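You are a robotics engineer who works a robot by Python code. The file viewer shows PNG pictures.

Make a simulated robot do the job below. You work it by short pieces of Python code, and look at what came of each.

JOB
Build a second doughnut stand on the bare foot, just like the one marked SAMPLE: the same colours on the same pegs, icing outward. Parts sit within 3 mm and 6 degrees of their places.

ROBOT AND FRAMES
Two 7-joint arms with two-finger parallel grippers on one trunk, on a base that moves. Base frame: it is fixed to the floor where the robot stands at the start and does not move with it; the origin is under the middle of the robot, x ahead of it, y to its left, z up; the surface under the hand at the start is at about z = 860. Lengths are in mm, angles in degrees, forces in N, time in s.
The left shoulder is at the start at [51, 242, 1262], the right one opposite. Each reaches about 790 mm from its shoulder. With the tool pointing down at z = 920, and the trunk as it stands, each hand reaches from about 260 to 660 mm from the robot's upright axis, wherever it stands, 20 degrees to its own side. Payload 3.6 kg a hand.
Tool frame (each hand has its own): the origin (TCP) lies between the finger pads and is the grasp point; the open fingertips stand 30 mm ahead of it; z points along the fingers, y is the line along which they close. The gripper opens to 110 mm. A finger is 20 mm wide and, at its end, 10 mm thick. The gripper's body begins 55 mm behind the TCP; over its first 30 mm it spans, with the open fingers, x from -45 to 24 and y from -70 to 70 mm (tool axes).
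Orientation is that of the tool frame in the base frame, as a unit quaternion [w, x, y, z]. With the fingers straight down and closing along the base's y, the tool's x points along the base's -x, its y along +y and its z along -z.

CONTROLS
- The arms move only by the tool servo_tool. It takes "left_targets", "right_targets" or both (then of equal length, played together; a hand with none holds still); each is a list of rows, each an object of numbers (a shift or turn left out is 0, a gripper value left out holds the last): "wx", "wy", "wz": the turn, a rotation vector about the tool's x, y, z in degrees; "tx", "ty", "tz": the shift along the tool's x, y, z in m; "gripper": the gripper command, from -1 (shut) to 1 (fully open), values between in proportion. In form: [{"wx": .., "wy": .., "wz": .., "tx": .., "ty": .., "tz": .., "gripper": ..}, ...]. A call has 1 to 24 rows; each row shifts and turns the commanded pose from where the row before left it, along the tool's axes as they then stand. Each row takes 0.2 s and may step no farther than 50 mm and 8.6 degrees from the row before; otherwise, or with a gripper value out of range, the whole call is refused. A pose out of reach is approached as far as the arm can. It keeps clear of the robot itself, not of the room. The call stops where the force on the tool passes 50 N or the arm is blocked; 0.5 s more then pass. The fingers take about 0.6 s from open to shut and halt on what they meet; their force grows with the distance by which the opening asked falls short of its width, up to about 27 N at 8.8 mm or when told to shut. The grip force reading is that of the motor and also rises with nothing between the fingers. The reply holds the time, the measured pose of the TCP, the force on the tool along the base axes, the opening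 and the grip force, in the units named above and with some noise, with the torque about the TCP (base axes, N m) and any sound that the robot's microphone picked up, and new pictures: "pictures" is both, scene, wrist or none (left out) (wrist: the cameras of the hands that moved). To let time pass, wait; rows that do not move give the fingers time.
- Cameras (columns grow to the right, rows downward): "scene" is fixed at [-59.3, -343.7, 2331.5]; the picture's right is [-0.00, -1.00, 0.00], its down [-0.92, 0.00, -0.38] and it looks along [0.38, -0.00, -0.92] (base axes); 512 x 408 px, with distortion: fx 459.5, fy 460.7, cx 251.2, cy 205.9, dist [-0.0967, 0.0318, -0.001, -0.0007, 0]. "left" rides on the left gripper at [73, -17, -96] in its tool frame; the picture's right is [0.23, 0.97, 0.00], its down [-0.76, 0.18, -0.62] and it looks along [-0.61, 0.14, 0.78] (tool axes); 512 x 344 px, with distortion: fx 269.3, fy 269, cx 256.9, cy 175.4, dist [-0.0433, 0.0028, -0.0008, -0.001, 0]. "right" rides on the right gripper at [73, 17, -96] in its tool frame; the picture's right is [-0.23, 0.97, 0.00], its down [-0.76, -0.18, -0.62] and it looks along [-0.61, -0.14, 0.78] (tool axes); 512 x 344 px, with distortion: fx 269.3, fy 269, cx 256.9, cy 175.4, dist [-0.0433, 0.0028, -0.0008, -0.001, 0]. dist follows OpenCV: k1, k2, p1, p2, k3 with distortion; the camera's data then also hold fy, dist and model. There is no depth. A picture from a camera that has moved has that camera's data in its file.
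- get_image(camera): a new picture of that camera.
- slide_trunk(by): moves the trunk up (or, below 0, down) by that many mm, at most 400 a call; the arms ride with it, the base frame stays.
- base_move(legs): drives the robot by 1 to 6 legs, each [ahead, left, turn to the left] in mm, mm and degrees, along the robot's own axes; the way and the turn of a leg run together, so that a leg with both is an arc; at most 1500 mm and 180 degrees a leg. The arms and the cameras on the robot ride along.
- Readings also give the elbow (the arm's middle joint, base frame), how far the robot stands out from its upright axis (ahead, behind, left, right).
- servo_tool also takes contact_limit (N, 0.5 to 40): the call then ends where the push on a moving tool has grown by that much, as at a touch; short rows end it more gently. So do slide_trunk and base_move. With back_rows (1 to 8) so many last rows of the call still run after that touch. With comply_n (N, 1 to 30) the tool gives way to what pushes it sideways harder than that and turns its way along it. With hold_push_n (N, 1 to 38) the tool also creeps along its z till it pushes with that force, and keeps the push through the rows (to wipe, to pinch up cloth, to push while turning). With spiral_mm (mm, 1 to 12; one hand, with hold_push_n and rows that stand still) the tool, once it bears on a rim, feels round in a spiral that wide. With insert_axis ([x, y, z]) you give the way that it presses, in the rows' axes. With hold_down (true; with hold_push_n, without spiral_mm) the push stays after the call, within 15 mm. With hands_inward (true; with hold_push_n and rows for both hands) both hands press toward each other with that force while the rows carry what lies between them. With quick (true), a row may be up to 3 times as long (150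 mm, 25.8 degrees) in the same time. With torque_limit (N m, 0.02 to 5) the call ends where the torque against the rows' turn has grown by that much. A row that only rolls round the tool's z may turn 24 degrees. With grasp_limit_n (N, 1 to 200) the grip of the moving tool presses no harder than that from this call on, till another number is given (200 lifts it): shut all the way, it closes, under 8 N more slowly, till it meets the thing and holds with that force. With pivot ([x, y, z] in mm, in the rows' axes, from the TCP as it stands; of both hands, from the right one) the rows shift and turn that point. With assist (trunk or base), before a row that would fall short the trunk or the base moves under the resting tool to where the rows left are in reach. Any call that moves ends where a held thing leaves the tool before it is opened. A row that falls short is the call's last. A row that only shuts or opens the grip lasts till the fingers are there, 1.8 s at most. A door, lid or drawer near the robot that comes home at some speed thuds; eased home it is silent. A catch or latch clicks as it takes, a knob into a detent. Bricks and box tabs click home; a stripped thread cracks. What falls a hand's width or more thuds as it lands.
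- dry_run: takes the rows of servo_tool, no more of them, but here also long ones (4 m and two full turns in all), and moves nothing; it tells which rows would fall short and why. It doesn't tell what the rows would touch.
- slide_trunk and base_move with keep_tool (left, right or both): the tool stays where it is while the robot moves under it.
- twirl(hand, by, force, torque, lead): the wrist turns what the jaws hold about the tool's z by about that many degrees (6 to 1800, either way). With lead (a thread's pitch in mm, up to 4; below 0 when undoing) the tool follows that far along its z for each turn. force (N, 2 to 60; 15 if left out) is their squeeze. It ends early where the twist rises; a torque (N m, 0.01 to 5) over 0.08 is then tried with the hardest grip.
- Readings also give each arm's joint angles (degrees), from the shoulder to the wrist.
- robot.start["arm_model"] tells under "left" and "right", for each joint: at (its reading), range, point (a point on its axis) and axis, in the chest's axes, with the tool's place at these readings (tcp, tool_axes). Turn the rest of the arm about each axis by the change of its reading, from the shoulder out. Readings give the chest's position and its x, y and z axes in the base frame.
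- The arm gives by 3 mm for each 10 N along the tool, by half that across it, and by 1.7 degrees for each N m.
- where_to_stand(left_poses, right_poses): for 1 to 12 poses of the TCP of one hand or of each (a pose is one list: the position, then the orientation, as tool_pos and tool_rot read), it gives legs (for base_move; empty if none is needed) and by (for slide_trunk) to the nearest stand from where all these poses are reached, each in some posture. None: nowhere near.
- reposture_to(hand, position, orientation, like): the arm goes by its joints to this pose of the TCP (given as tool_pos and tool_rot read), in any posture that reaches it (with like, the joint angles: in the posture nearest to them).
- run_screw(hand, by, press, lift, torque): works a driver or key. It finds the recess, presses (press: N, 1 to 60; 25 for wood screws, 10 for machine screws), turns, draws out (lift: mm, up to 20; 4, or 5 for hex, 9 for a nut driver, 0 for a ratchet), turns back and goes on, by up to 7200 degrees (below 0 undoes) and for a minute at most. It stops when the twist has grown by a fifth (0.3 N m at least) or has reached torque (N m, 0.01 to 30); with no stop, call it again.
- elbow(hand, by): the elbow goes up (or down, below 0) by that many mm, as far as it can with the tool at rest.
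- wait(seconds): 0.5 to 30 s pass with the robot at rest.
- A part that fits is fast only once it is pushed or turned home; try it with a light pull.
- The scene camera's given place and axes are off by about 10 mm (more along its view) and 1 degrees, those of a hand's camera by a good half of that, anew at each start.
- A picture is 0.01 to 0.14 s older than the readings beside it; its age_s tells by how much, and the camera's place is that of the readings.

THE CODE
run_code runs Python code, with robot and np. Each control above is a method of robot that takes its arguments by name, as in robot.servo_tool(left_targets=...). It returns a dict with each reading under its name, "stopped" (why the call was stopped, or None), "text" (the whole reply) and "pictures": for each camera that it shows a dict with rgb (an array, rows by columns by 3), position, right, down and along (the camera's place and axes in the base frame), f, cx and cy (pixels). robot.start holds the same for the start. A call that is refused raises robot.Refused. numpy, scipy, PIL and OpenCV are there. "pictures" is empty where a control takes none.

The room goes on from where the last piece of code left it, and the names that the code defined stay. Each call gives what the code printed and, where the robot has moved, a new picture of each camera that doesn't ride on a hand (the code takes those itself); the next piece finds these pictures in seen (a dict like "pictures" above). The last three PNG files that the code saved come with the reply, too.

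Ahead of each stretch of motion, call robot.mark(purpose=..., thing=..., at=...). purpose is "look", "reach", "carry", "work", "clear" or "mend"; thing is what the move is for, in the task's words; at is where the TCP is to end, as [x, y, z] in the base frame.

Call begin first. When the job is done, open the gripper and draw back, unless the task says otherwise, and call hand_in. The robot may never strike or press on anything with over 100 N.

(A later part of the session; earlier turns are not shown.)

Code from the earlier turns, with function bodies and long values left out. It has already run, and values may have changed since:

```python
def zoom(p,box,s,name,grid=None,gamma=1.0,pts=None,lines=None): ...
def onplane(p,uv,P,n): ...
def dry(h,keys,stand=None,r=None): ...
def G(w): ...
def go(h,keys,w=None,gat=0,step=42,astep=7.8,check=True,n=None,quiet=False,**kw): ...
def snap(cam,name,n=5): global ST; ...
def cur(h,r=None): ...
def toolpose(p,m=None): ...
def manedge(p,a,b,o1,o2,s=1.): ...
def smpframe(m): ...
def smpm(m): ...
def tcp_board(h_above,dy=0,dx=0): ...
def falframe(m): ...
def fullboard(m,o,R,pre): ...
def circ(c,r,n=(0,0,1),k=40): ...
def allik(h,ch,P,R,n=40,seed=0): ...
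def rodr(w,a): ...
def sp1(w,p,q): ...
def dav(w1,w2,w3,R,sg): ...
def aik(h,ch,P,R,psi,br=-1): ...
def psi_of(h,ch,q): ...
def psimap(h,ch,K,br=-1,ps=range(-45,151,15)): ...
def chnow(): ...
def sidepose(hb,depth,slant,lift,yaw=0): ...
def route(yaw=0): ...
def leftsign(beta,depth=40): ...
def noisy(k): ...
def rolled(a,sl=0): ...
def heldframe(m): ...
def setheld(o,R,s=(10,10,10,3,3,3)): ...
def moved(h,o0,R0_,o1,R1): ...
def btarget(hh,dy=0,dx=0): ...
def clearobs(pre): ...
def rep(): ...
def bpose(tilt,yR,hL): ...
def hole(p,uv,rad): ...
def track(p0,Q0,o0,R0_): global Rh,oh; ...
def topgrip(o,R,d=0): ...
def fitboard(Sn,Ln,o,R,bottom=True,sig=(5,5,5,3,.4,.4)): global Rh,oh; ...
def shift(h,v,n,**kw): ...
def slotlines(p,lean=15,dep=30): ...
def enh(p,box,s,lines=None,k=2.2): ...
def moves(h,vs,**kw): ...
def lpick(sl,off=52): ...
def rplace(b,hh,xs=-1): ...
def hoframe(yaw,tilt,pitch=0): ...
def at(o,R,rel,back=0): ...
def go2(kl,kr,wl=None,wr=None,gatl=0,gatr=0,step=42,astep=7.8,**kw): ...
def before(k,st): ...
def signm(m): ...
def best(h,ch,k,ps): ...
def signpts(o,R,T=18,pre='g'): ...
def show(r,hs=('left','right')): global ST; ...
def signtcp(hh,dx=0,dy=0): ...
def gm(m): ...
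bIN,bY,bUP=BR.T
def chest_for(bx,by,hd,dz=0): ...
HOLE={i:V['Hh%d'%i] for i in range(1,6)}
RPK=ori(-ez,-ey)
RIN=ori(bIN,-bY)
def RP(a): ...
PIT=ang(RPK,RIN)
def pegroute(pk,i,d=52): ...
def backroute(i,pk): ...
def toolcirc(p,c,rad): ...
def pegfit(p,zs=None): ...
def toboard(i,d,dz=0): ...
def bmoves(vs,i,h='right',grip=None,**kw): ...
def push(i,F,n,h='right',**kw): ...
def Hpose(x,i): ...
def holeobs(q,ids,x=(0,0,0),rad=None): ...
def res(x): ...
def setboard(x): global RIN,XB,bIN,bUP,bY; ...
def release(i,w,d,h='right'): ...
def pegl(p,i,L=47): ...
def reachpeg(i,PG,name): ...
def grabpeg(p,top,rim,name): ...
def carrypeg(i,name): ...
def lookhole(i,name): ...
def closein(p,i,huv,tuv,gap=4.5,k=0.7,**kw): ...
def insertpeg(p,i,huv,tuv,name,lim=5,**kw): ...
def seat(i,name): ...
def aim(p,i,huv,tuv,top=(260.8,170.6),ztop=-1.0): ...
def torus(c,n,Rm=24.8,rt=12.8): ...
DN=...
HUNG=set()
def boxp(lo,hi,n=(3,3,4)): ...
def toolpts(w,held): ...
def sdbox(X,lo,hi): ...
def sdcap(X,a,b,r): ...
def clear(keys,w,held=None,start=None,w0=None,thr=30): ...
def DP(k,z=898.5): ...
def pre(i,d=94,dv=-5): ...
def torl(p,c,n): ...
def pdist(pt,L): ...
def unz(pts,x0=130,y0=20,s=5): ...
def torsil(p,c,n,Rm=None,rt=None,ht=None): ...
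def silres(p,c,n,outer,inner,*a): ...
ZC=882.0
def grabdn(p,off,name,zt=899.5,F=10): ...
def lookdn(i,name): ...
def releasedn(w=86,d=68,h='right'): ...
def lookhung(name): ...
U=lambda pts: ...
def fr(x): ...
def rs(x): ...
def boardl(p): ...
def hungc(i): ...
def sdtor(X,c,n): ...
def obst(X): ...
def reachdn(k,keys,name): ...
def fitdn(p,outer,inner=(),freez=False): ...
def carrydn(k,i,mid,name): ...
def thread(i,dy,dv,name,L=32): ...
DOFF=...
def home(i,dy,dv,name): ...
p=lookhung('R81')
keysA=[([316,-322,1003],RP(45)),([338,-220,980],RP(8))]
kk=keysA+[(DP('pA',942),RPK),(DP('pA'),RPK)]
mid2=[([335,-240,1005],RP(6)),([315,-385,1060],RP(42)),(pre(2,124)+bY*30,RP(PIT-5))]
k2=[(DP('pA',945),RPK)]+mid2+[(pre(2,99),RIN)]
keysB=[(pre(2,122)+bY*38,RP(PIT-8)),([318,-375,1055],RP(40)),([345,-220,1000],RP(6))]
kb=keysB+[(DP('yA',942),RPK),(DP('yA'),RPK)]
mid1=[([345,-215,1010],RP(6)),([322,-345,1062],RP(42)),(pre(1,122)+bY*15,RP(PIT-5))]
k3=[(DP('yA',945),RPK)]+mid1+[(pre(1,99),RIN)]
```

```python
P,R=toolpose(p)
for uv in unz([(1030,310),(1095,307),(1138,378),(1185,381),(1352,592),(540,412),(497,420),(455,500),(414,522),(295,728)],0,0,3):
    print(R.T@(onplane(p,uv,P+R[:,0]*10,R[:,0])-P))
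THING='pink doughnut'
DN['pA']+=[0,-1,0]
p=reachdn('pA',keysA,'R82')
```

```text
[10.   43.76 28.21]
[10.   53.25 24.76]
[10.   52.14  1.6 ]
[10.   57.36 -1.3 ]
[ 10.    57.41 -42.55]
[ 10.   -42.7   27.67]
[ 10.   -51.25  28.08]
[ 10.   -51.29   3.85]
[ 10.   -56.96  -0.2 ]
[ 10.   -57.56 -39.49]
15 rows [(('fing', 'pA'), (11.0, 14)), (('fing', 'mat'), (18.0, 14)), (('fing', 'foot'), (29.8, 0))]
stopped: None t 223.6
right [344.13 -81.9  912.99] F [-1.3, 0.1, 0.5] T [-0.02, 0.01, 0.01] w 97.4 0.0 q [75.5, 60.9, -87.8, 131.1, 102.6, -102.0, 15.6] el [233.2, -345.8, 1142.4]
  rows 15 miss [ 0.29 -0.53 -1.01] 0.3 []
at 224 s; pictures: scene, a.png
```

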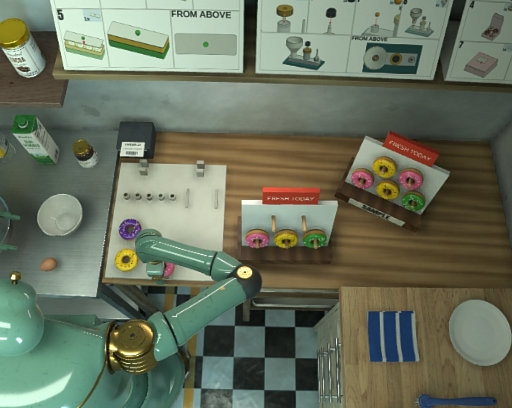

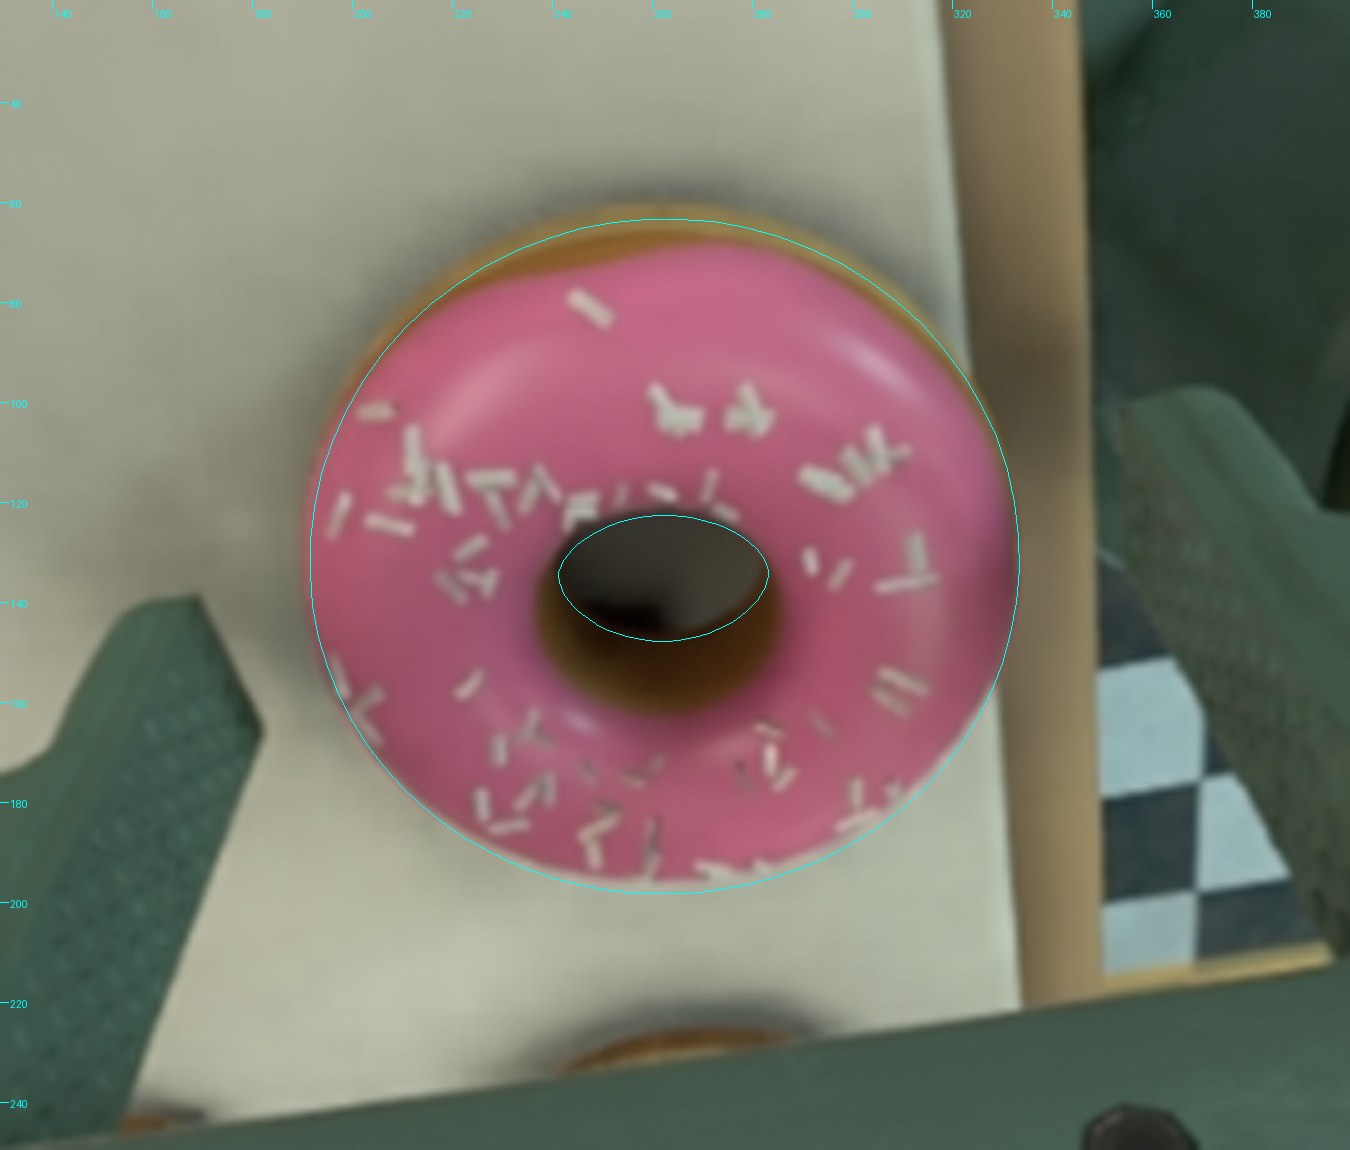

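```python
def toolpts(w,held):
    o={}
    o['fing']=np.vstack([boxp((-10,w/2,0),(10,w/2+10,30),(3,2,7))*[1,sg,1] for sg in (1,-1)]+[boxp((-10,w/2,-55),(10,w/2+15,2),(3,2,8))*[1,sg,1] for sg in (1,-1)])
    o['body']=boxp((-45,-70,-130),(24,70,-55),(5,8,4)); o['cam']=boxp((50,-8,-125),(100,42,-75),(4,4,4))
    if held: o['dn']=np.vstack([circ([0,0,17+16*np.sin(a)],25+13*np.cos(a),k=24) for a in np.linspace(0,2*np.pi,9)[:-1]])
    return o
o=fitdn(p,[(660,203),(303,550),(660,880),(1016,550),(410,298),(910,298),(420,803),(905,803)],[(660,505),(660,633)])
q=grabdn(p,o[:2]*0.8,'R83')
```

```text
offset [ 0.37  0.29 29.98] z0 30.284693019244855 [ 0.  -0.1 -1.1 -0.4  0.6  0.4  0.4  1.2 -0.5  0.3 -0.4]
stopped: None t 226.1
right [345.09 -82.82 899.79] F [1.4, -0.5, 0.1] T [0.04, 0.02, 0.02] w 75.6 8.2 q [73.5, 60.6, -87.9, 130.0, 99.9, -100.2, 14.2] el [229.7, -345.5, 1137.6]
tool [345.49 -82.44 898.78]
at 226 s; pictures: scene, a.png
```

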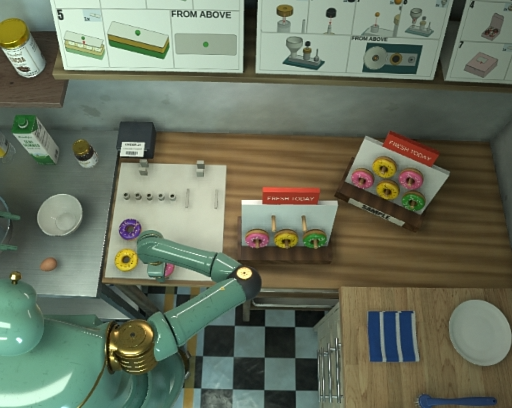

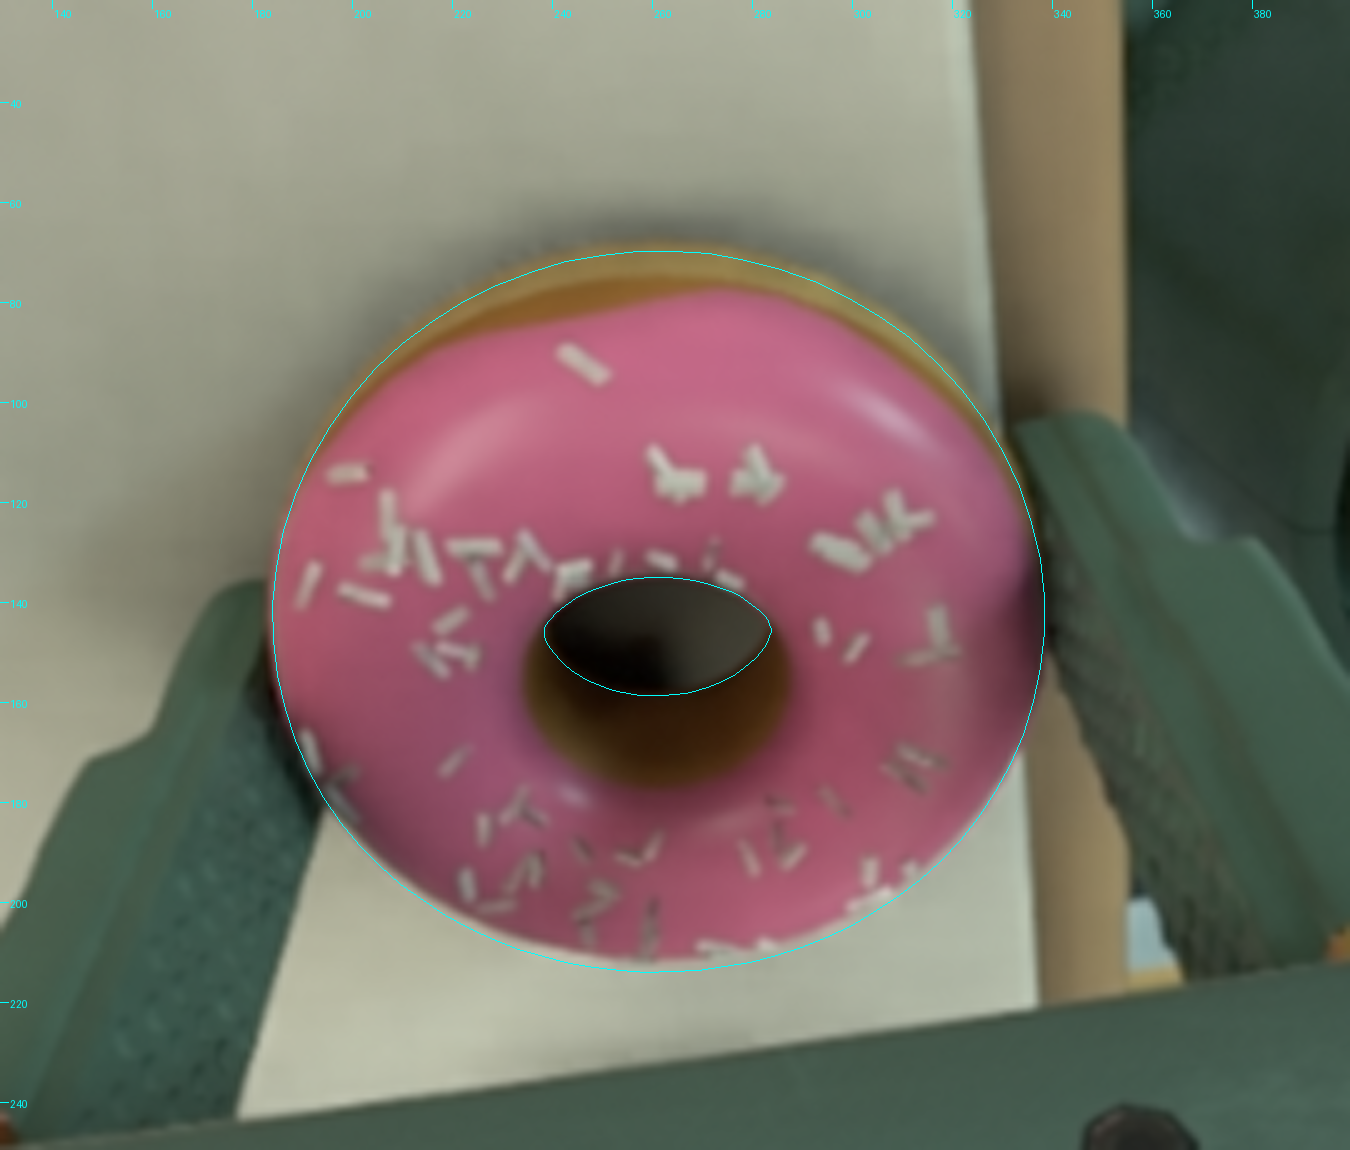

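```python
DOFF=fitdn(q,[(660,240),(660,959),(400,330),(915,330),(420,885),(920,875),(268,610),(1045,610)],[(660,571),(660,691)],freez=True)
p=carrydn('pA',2,mid2,'R84')
clear([(pre(2,32.5,-5.5),RIN)],86,None,(pre(2,99,-3),RIN));
```

```text
offset [ 0.96  0.16 17.02] z0 16.776088011917523 [-0.2 -1.   0.5  0.2 -1.   0.5  0.7 -0.  -0.9  0.7  0.1]
16 rows [(('dn', 'mat'), (9.5, 0)), (('fing', 'mat'), (12.4, 0)), (('dn', 'peg2'), (21.7, 15))]
stopped: None t 230.0
right [ 356.68 -515.7  1072.02] F [1.4, -0.2, -0.4] T [0.02, 0.03, 0.01] w 75.6 8.6 q [137.5, 130.2, -113.4, 96.2, 125.7, -46.1, -127.2] el [-62.0, -354.7, 1081.2]
  rows 17 miss [-1.77  4.14 -1.63] 0.41 []
at [-100.47    5.31   -5.71] ang [ 0.32 -0.04 -0.27]
2 rows [(('fing', 'board'), (2.5, 1)), (('fing', 'sign'), (7.5, 1)), (('fing', 'd4'), (9.8, 1)), (('fing', 'd5'), (9.8, 1))]
at 230 s; pictures: scene, a.png
```

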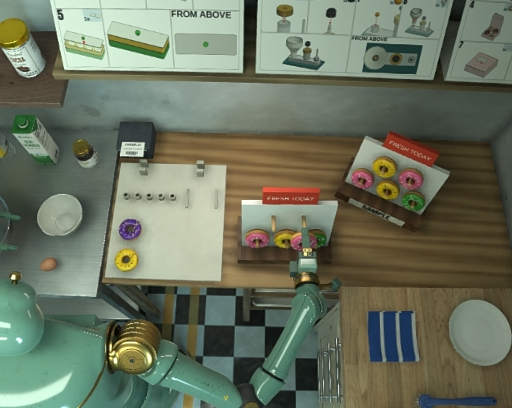

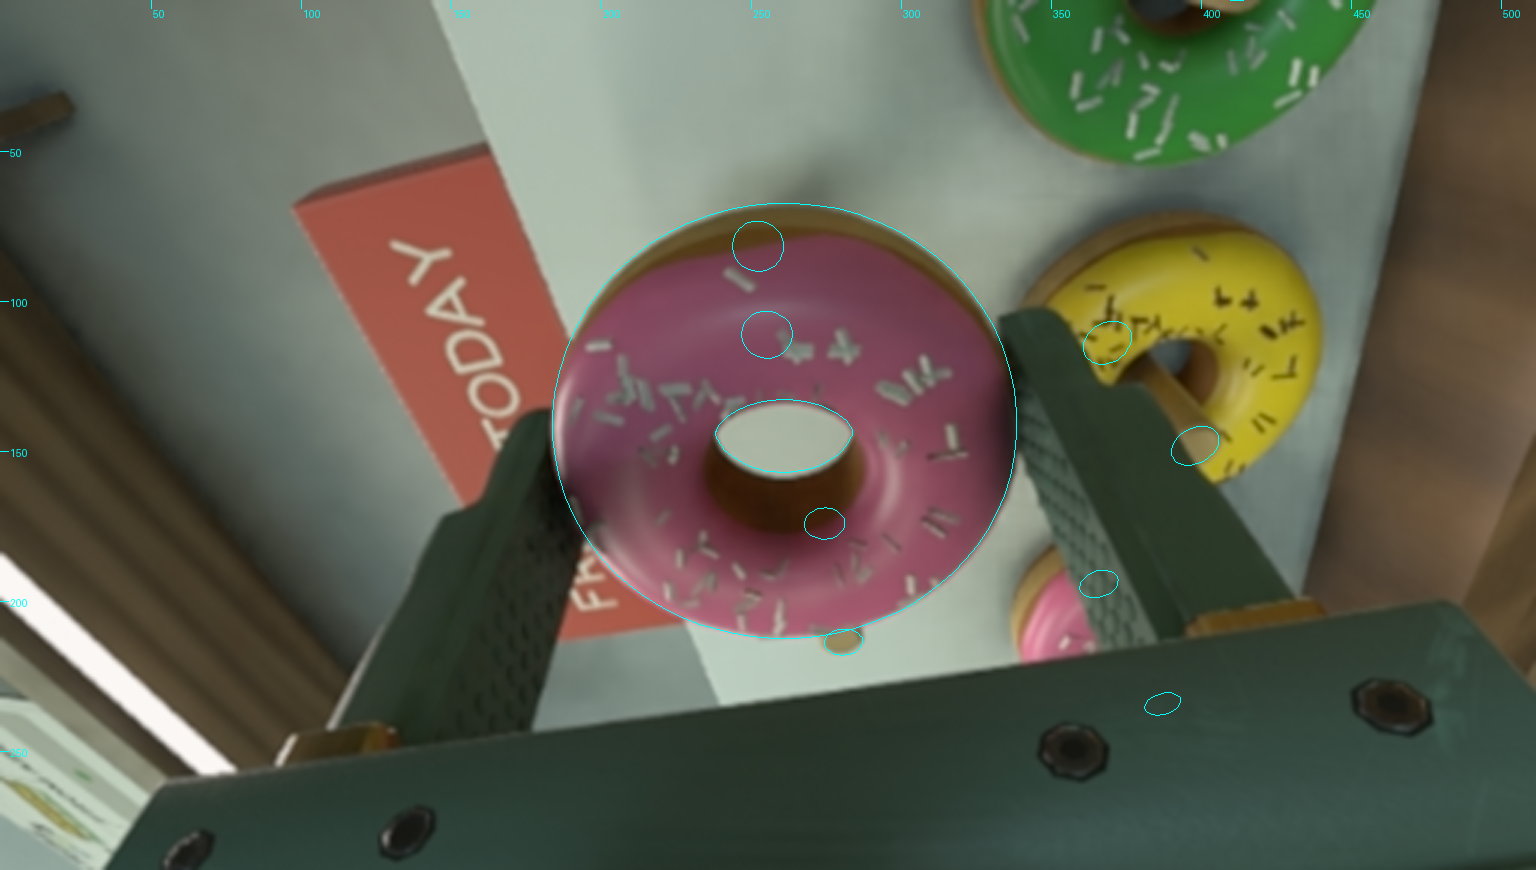

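```python
p=thread(2,-4.9,1.8,'R85',L=33)
```

```text
stopped: None t 231.8
right [ 390.42 -522.99 1065.39] F [0.3, -0.6, -1.6] T [-0.02, 0.01, 0.01] w 75.6 7.7 q [141.7, 124.9, -119.5, 90.8, 125.5, -43.0, -129.0] el [-32.7, -369.7, 1085.2]
  moved [34.24 -7.32  3.07] F [ 0.73 -0.6  -1.45] at [-66.02  -1.71  -3.79]
at [-65.54  -2.2   -3.4 ] ang [ 0.17 -0.12 -0.21]
at 232 s; pictures: scene, a.png, b.png
```

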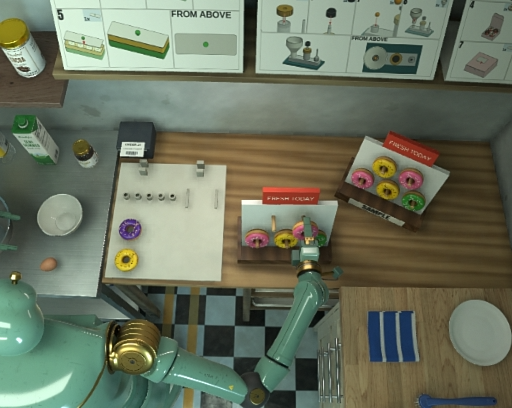

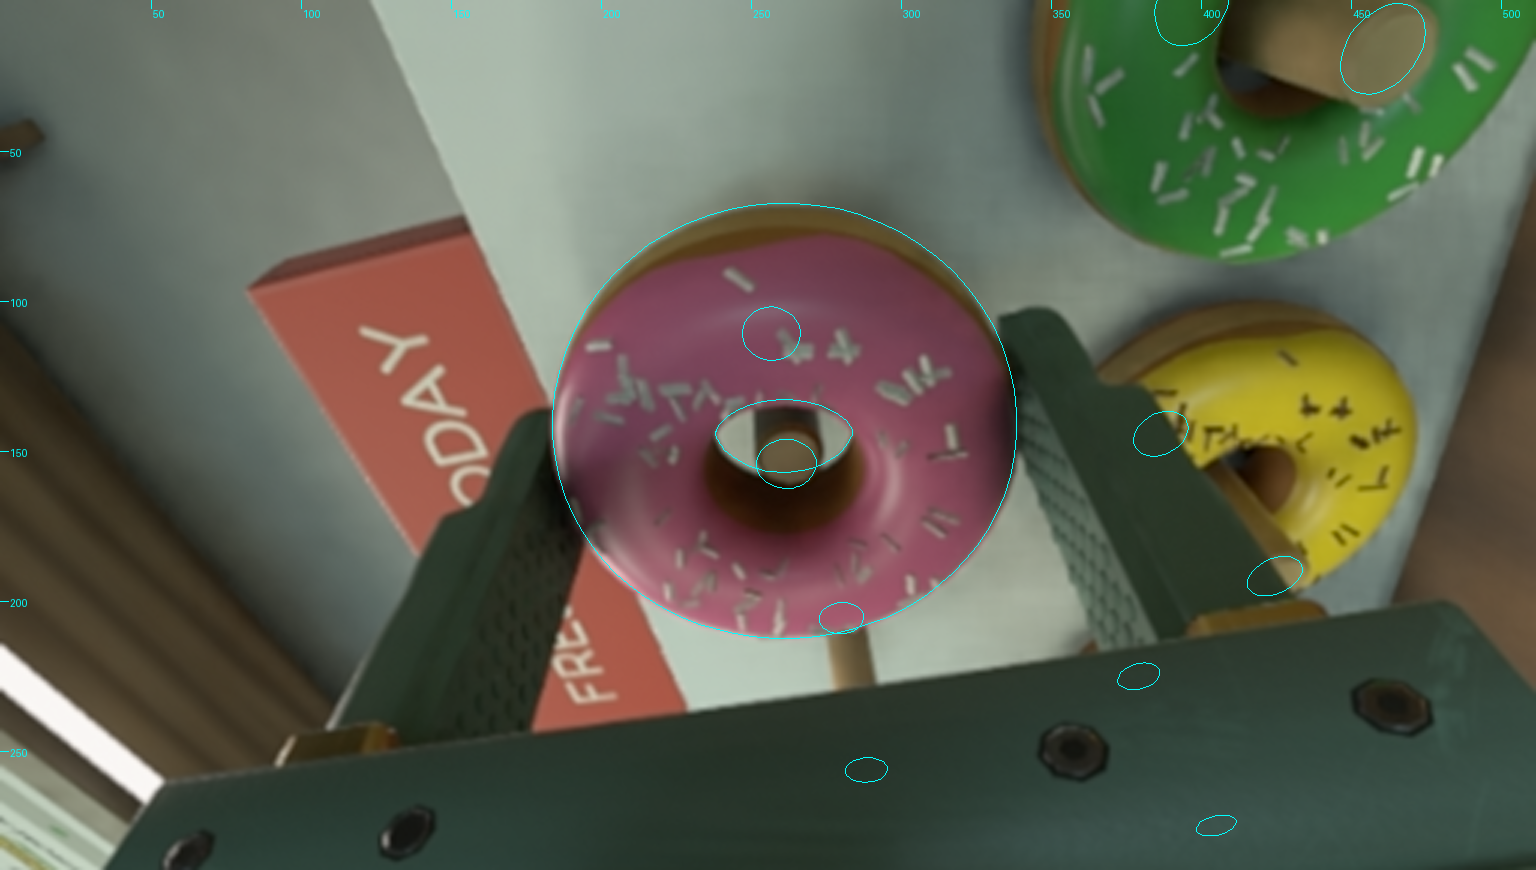

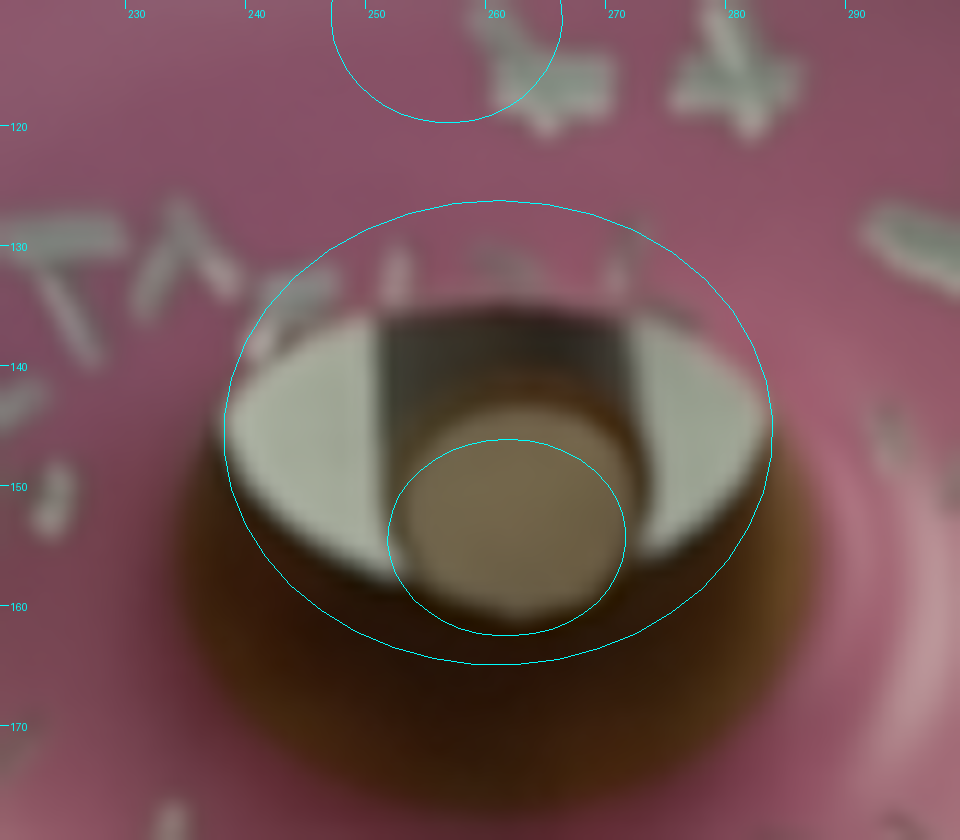

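```python
p=home(2,2.4,-2.6,'R86')
```

```text
stopped: stopped in row 8 (right hand): the force on the tool changed by as much as was asked; the commanded pose now lies on the row's line, as far along as the tool got t 234.5
right [ 423.28 -521.89 1053.97] F [-0.9, -0.4, -0.2] T [0.01, 0.05, -0.02] w 75.6 7.5 q [146.3, 120.8, -127.1, 87.3, 125.1, -38.4, -131.1] el [-8.6, -374.6, 1086.9]
  moved [34.74  1.07 -1.78] F [-0.81 -0.4  -0.44] at [-31.28  -0.64  -5.57]
at [-31.2   -1.14  -3.98] ang [ 0.16 -0.13 -0.16]
at 234 s; pictures: scene, a.png, b.png
```

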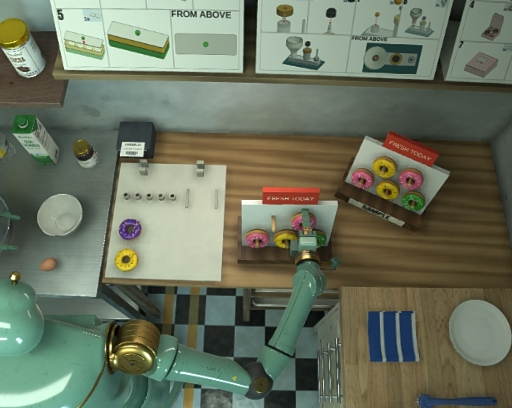

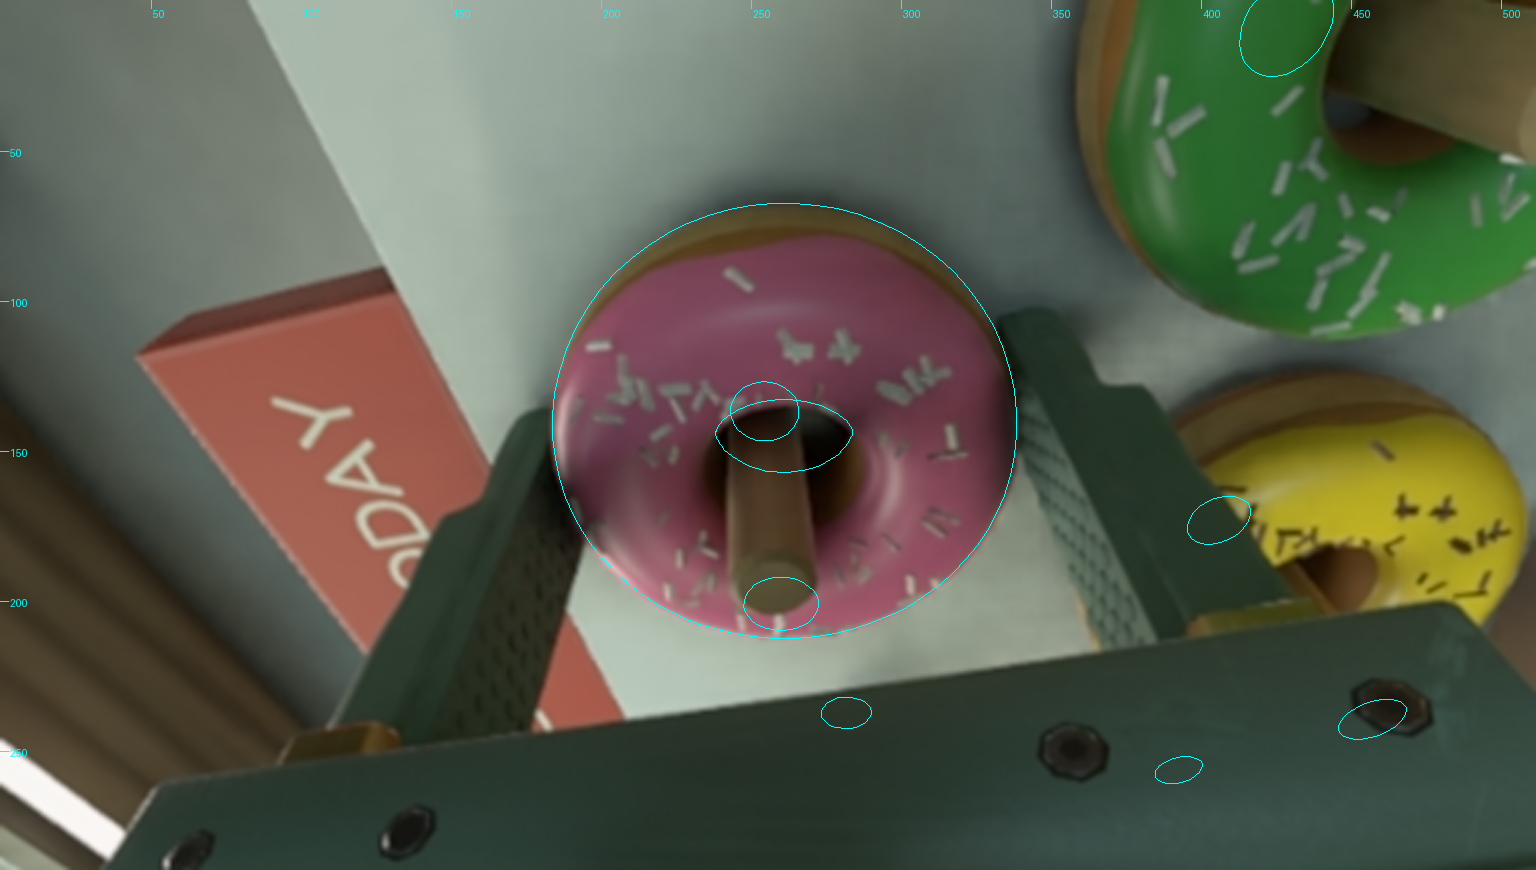

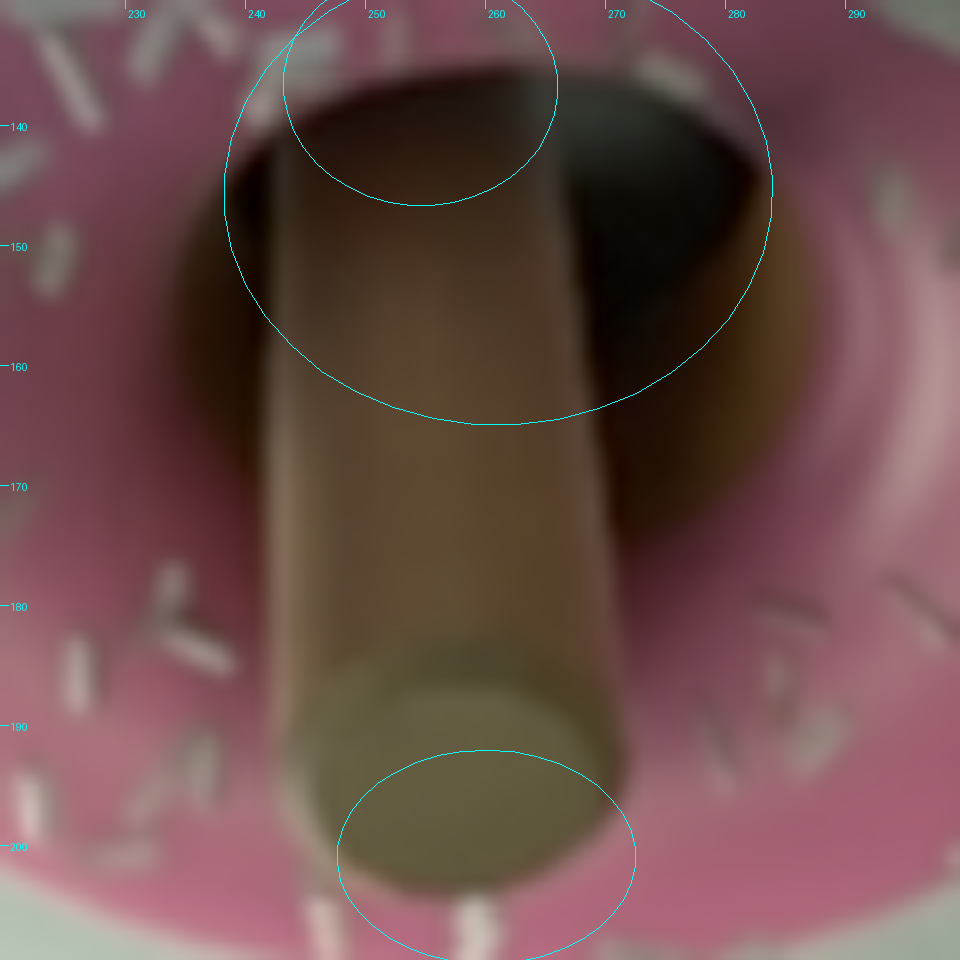

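```python
def releasedn(w=86,d=68,h='right',drop=0):
    p,R=cur(h); robot.mark(purpose='clear',thing=THING,at=[float(v) for v in p-bIN*d])
    rows=([dict(ty=drop/1000)] if drop else [])+[dict(gripper=G(w))]
    for k in (0.13,0.22,0.33,0.32):
        t=-R.T@bIN*d*k/1000; rows.append(dict(tx=float(t[0]),ty=float(t[1]),tz=float(t[2])))
    r=robot.servo_tool(**{h+'_targets':rows}); show(r,(h,)); return r
r=releasedn(87,drop=1.6); HUNG.add(2)
p=lookhung('R87')
clear(kb,98); clear(k3,76,'yA',(DP('yA'),RPK))
print(dry('right',[('a',)+tuple(k) for k in kb+k3]+[('in',pre(1,32),RIN)]))
```

```text
stopped: None t 236.1
right [ 355.7  -520.04 1071.37] F [0.9, -0.1, 0.6] T [-0.03, -0.02, 0.05] w 86.7 0.0 q [137.3, 129.7, -113.2, 95.0, 126.8, -46.7, -128.0] el [-61.8, -354.9, 1081.7]
19 rows [(('fing', 'mat'), (2.5, 18)), (('fing', 'v'), (7.4, 18)), (('fing', 'yA'), (11.0, 18))]
19 rows [(('dn', 'mat'), (8.1, 0)), (('fing', 'mat'), (11.1, 0)), (('fing', 'v'), (19.9, 0)), (('dn', 'peg1'), (21.1, 18))]
every row is in reach
at 236 s; pictures: scene, a.png
```

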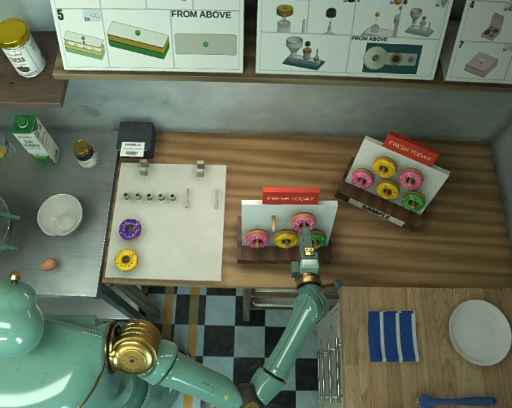

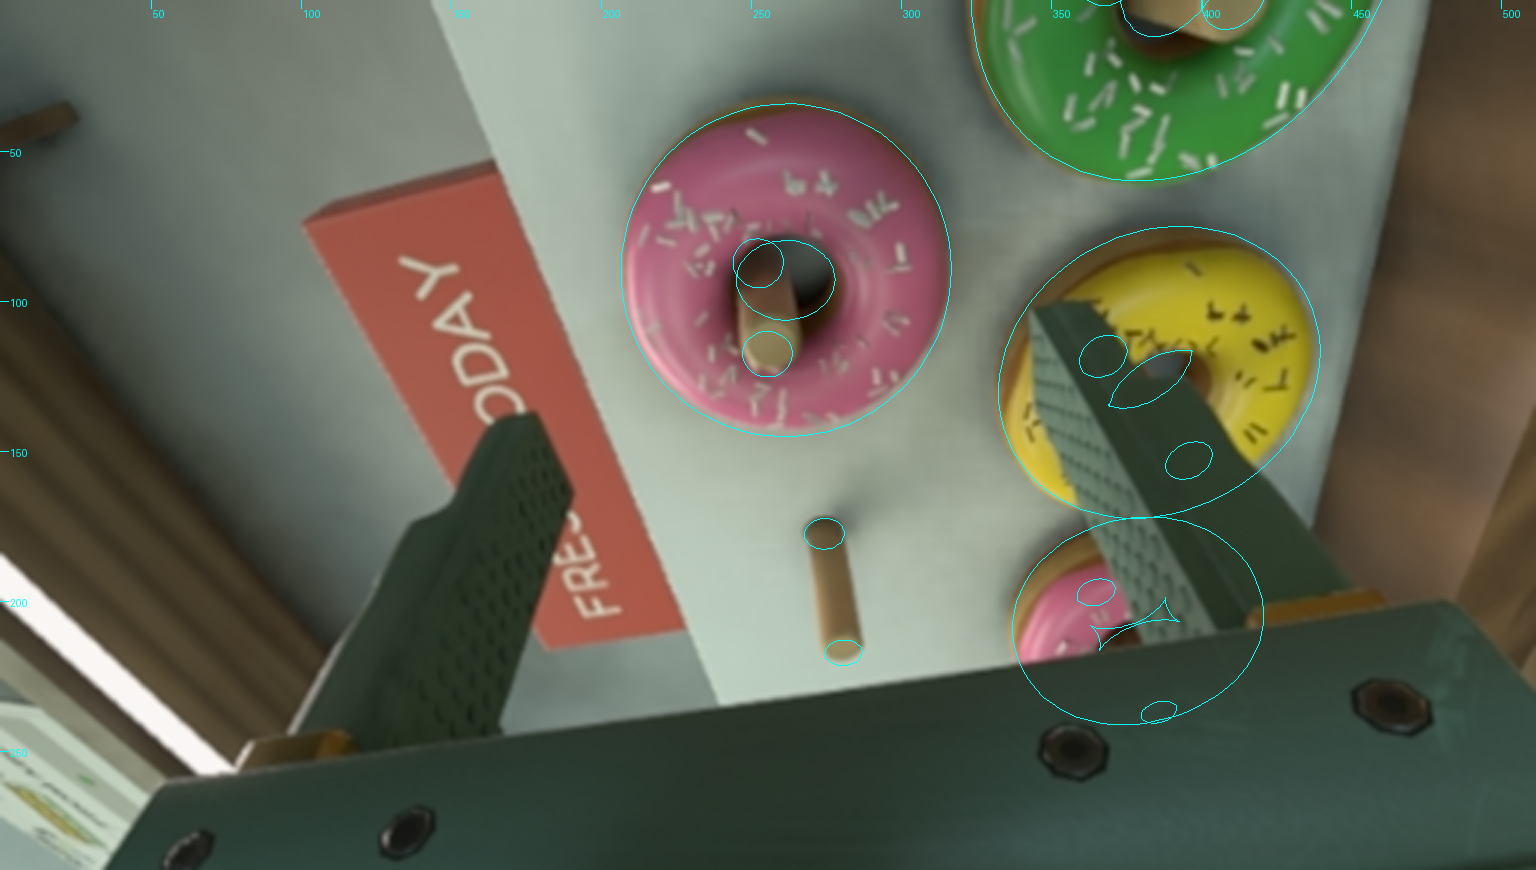

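```python
THING='yellow doughnut'
DN['yA']+=[0,-2,0]; DN['v']+=[0,-2,0]
robot.mark(purpose='reach',thing=THING,at=[float(v) for v in DP('yA')])
keys=keysB+[(DP('yA',958)+[-1,-12,0],RPK),(DP('yA',936),RPK)]
ps=clear(keys,94)
r=go('right',keys,w=94,gat=8)
p=snap('right','R88',8); zoom(p,(130,20,400,250),5,'a.png',20,0.8,lines=torsil(p,DP('yA',ZC),[0,0,1])); zoom(p,(0,0,512,290),3,'b.png',50,0.8,lines=torsil(p,DP('v',ZC),[0,0,1]))
```

```text
17 rows [(('fing', 'yA'), (17.4, 16)), (('fing', 'v'), (18.8, 16))]
stopped: None t 239.8
right [366.24  38.25 935.73] F [0.4, -0.3, -0.5] T [0.04, -0.02, 0.0] w 94.8 0.0 q [81.2, 36.7, -88.1, 122.0, 110.3, -109.4, 33.3] el [321.8, -249.8, 1132.8]
  rows 17 miss [ 2.58  0.56 -0.27] 0.32 []
at 240 s; pictures: scene, a.png, b.png
```

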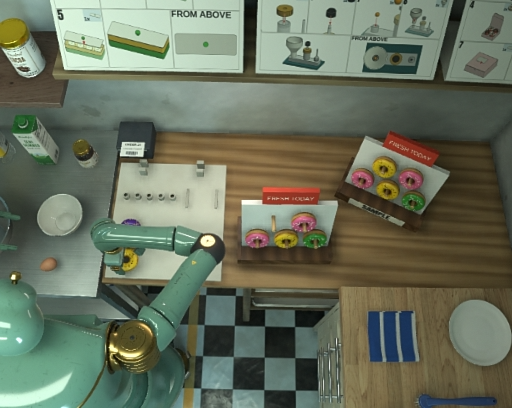

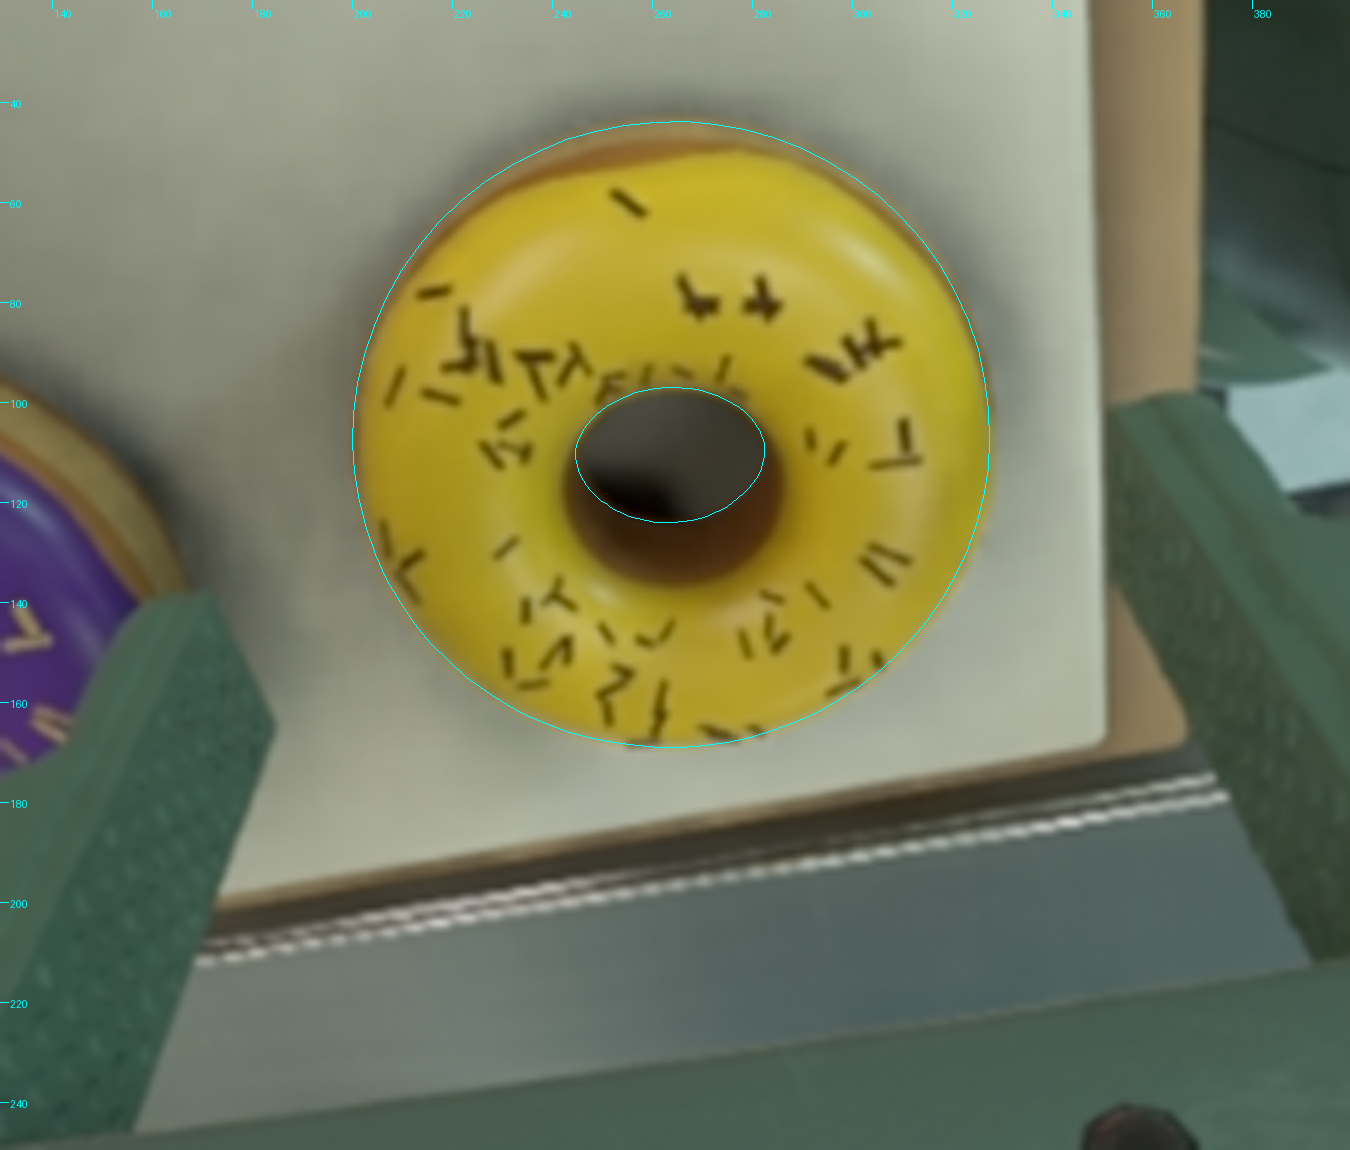

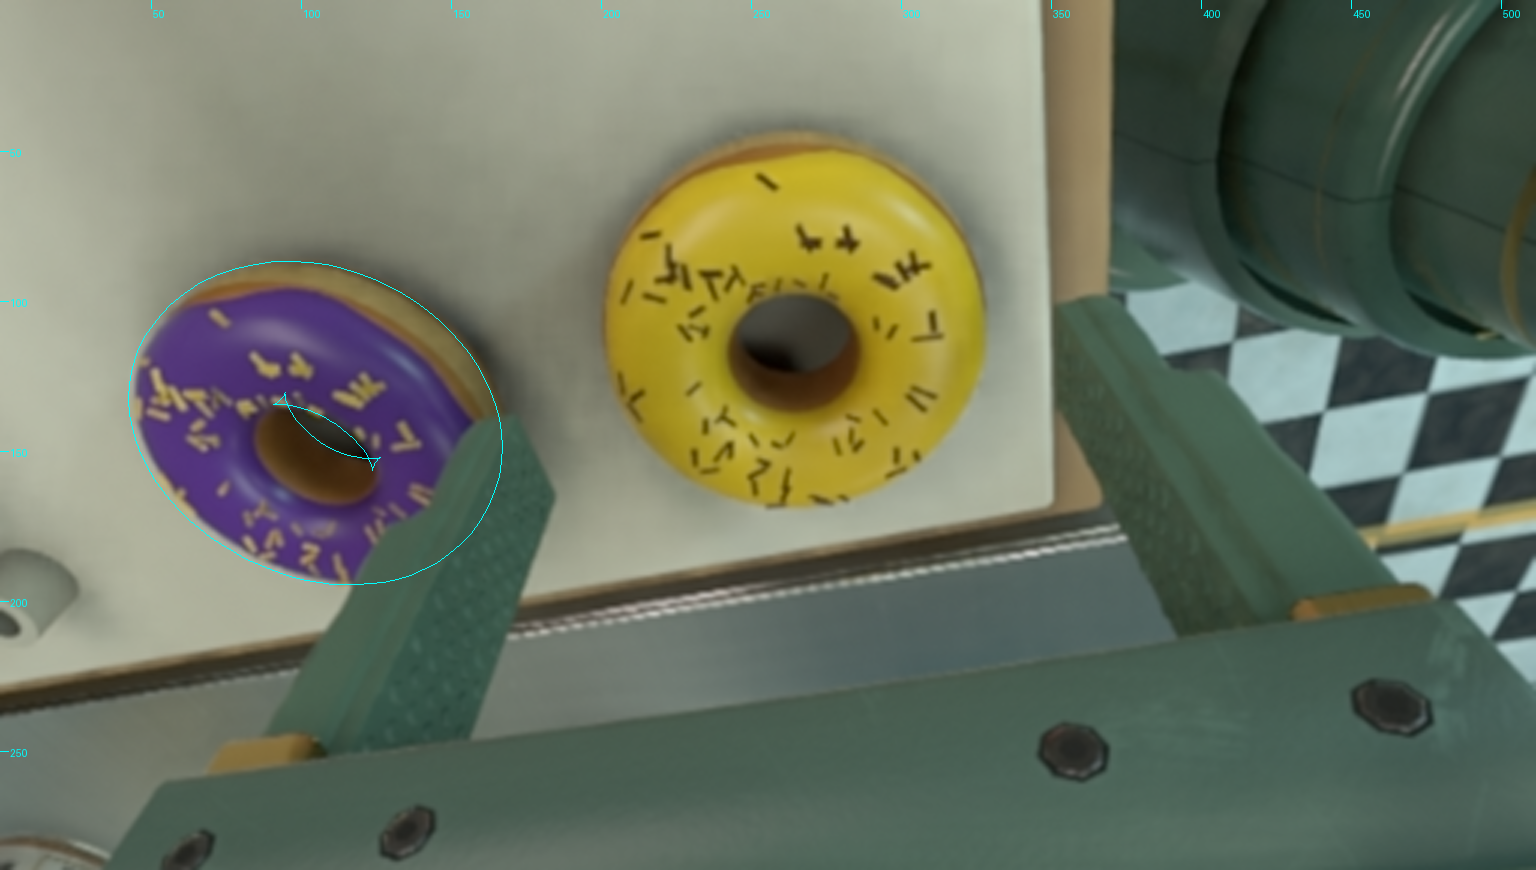

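```python
o=fitdn(p,[(678,120),(358,440),(670,748),(994,440),(450,208),(900,208),(450,668),(895,668)],[(672,389),(668,521)])
P,R=toolpose(p); dz=P[2]-900.0
r=robot.servo_tool(right_targets=[dict(tx=float(o[0]*.85/1000),ty=float(o[1]*.85/1000),tz=float(dz*0.3/1000),gripper=G(91)),dict(tz=float(dz*0.45/1000)),dict(tz=float(dz*0.25/1000)),dict(gripper=-1)],grasp_limit_n=10); show(r,('right',))
q=snap('right','R89',8); P,R=toolpose(q); print('tool',P)
zoom(q,(130,20,400,250),5,'a.png',20,0.8,lines=torsil(q,P+R[:,2]*(P[2]-ZC),[0,0,1]))
```

```text
offset [ 2.15  2.59 53.02] z0 53.553922157178704 [ 0.1 -0.5 -0.1 -0.1  0.8  0.4  1.1  1.  -0.4 -0.4 -0.8]
stopped: None t 242.4
right [363.93  36.29 901.66] F [-0.8, -0.3, 1.6] T [-0.01, 0.11, 0.0] w 75.6 8.1 q [76.4, 36.8, -89.2, 120.7, 103.7, -106.9, 31.0] el [314.1, -251.2, 1112.0]
tool [363.26  36.39 901.42]
at 242 s; pictures: scene, a.png
```

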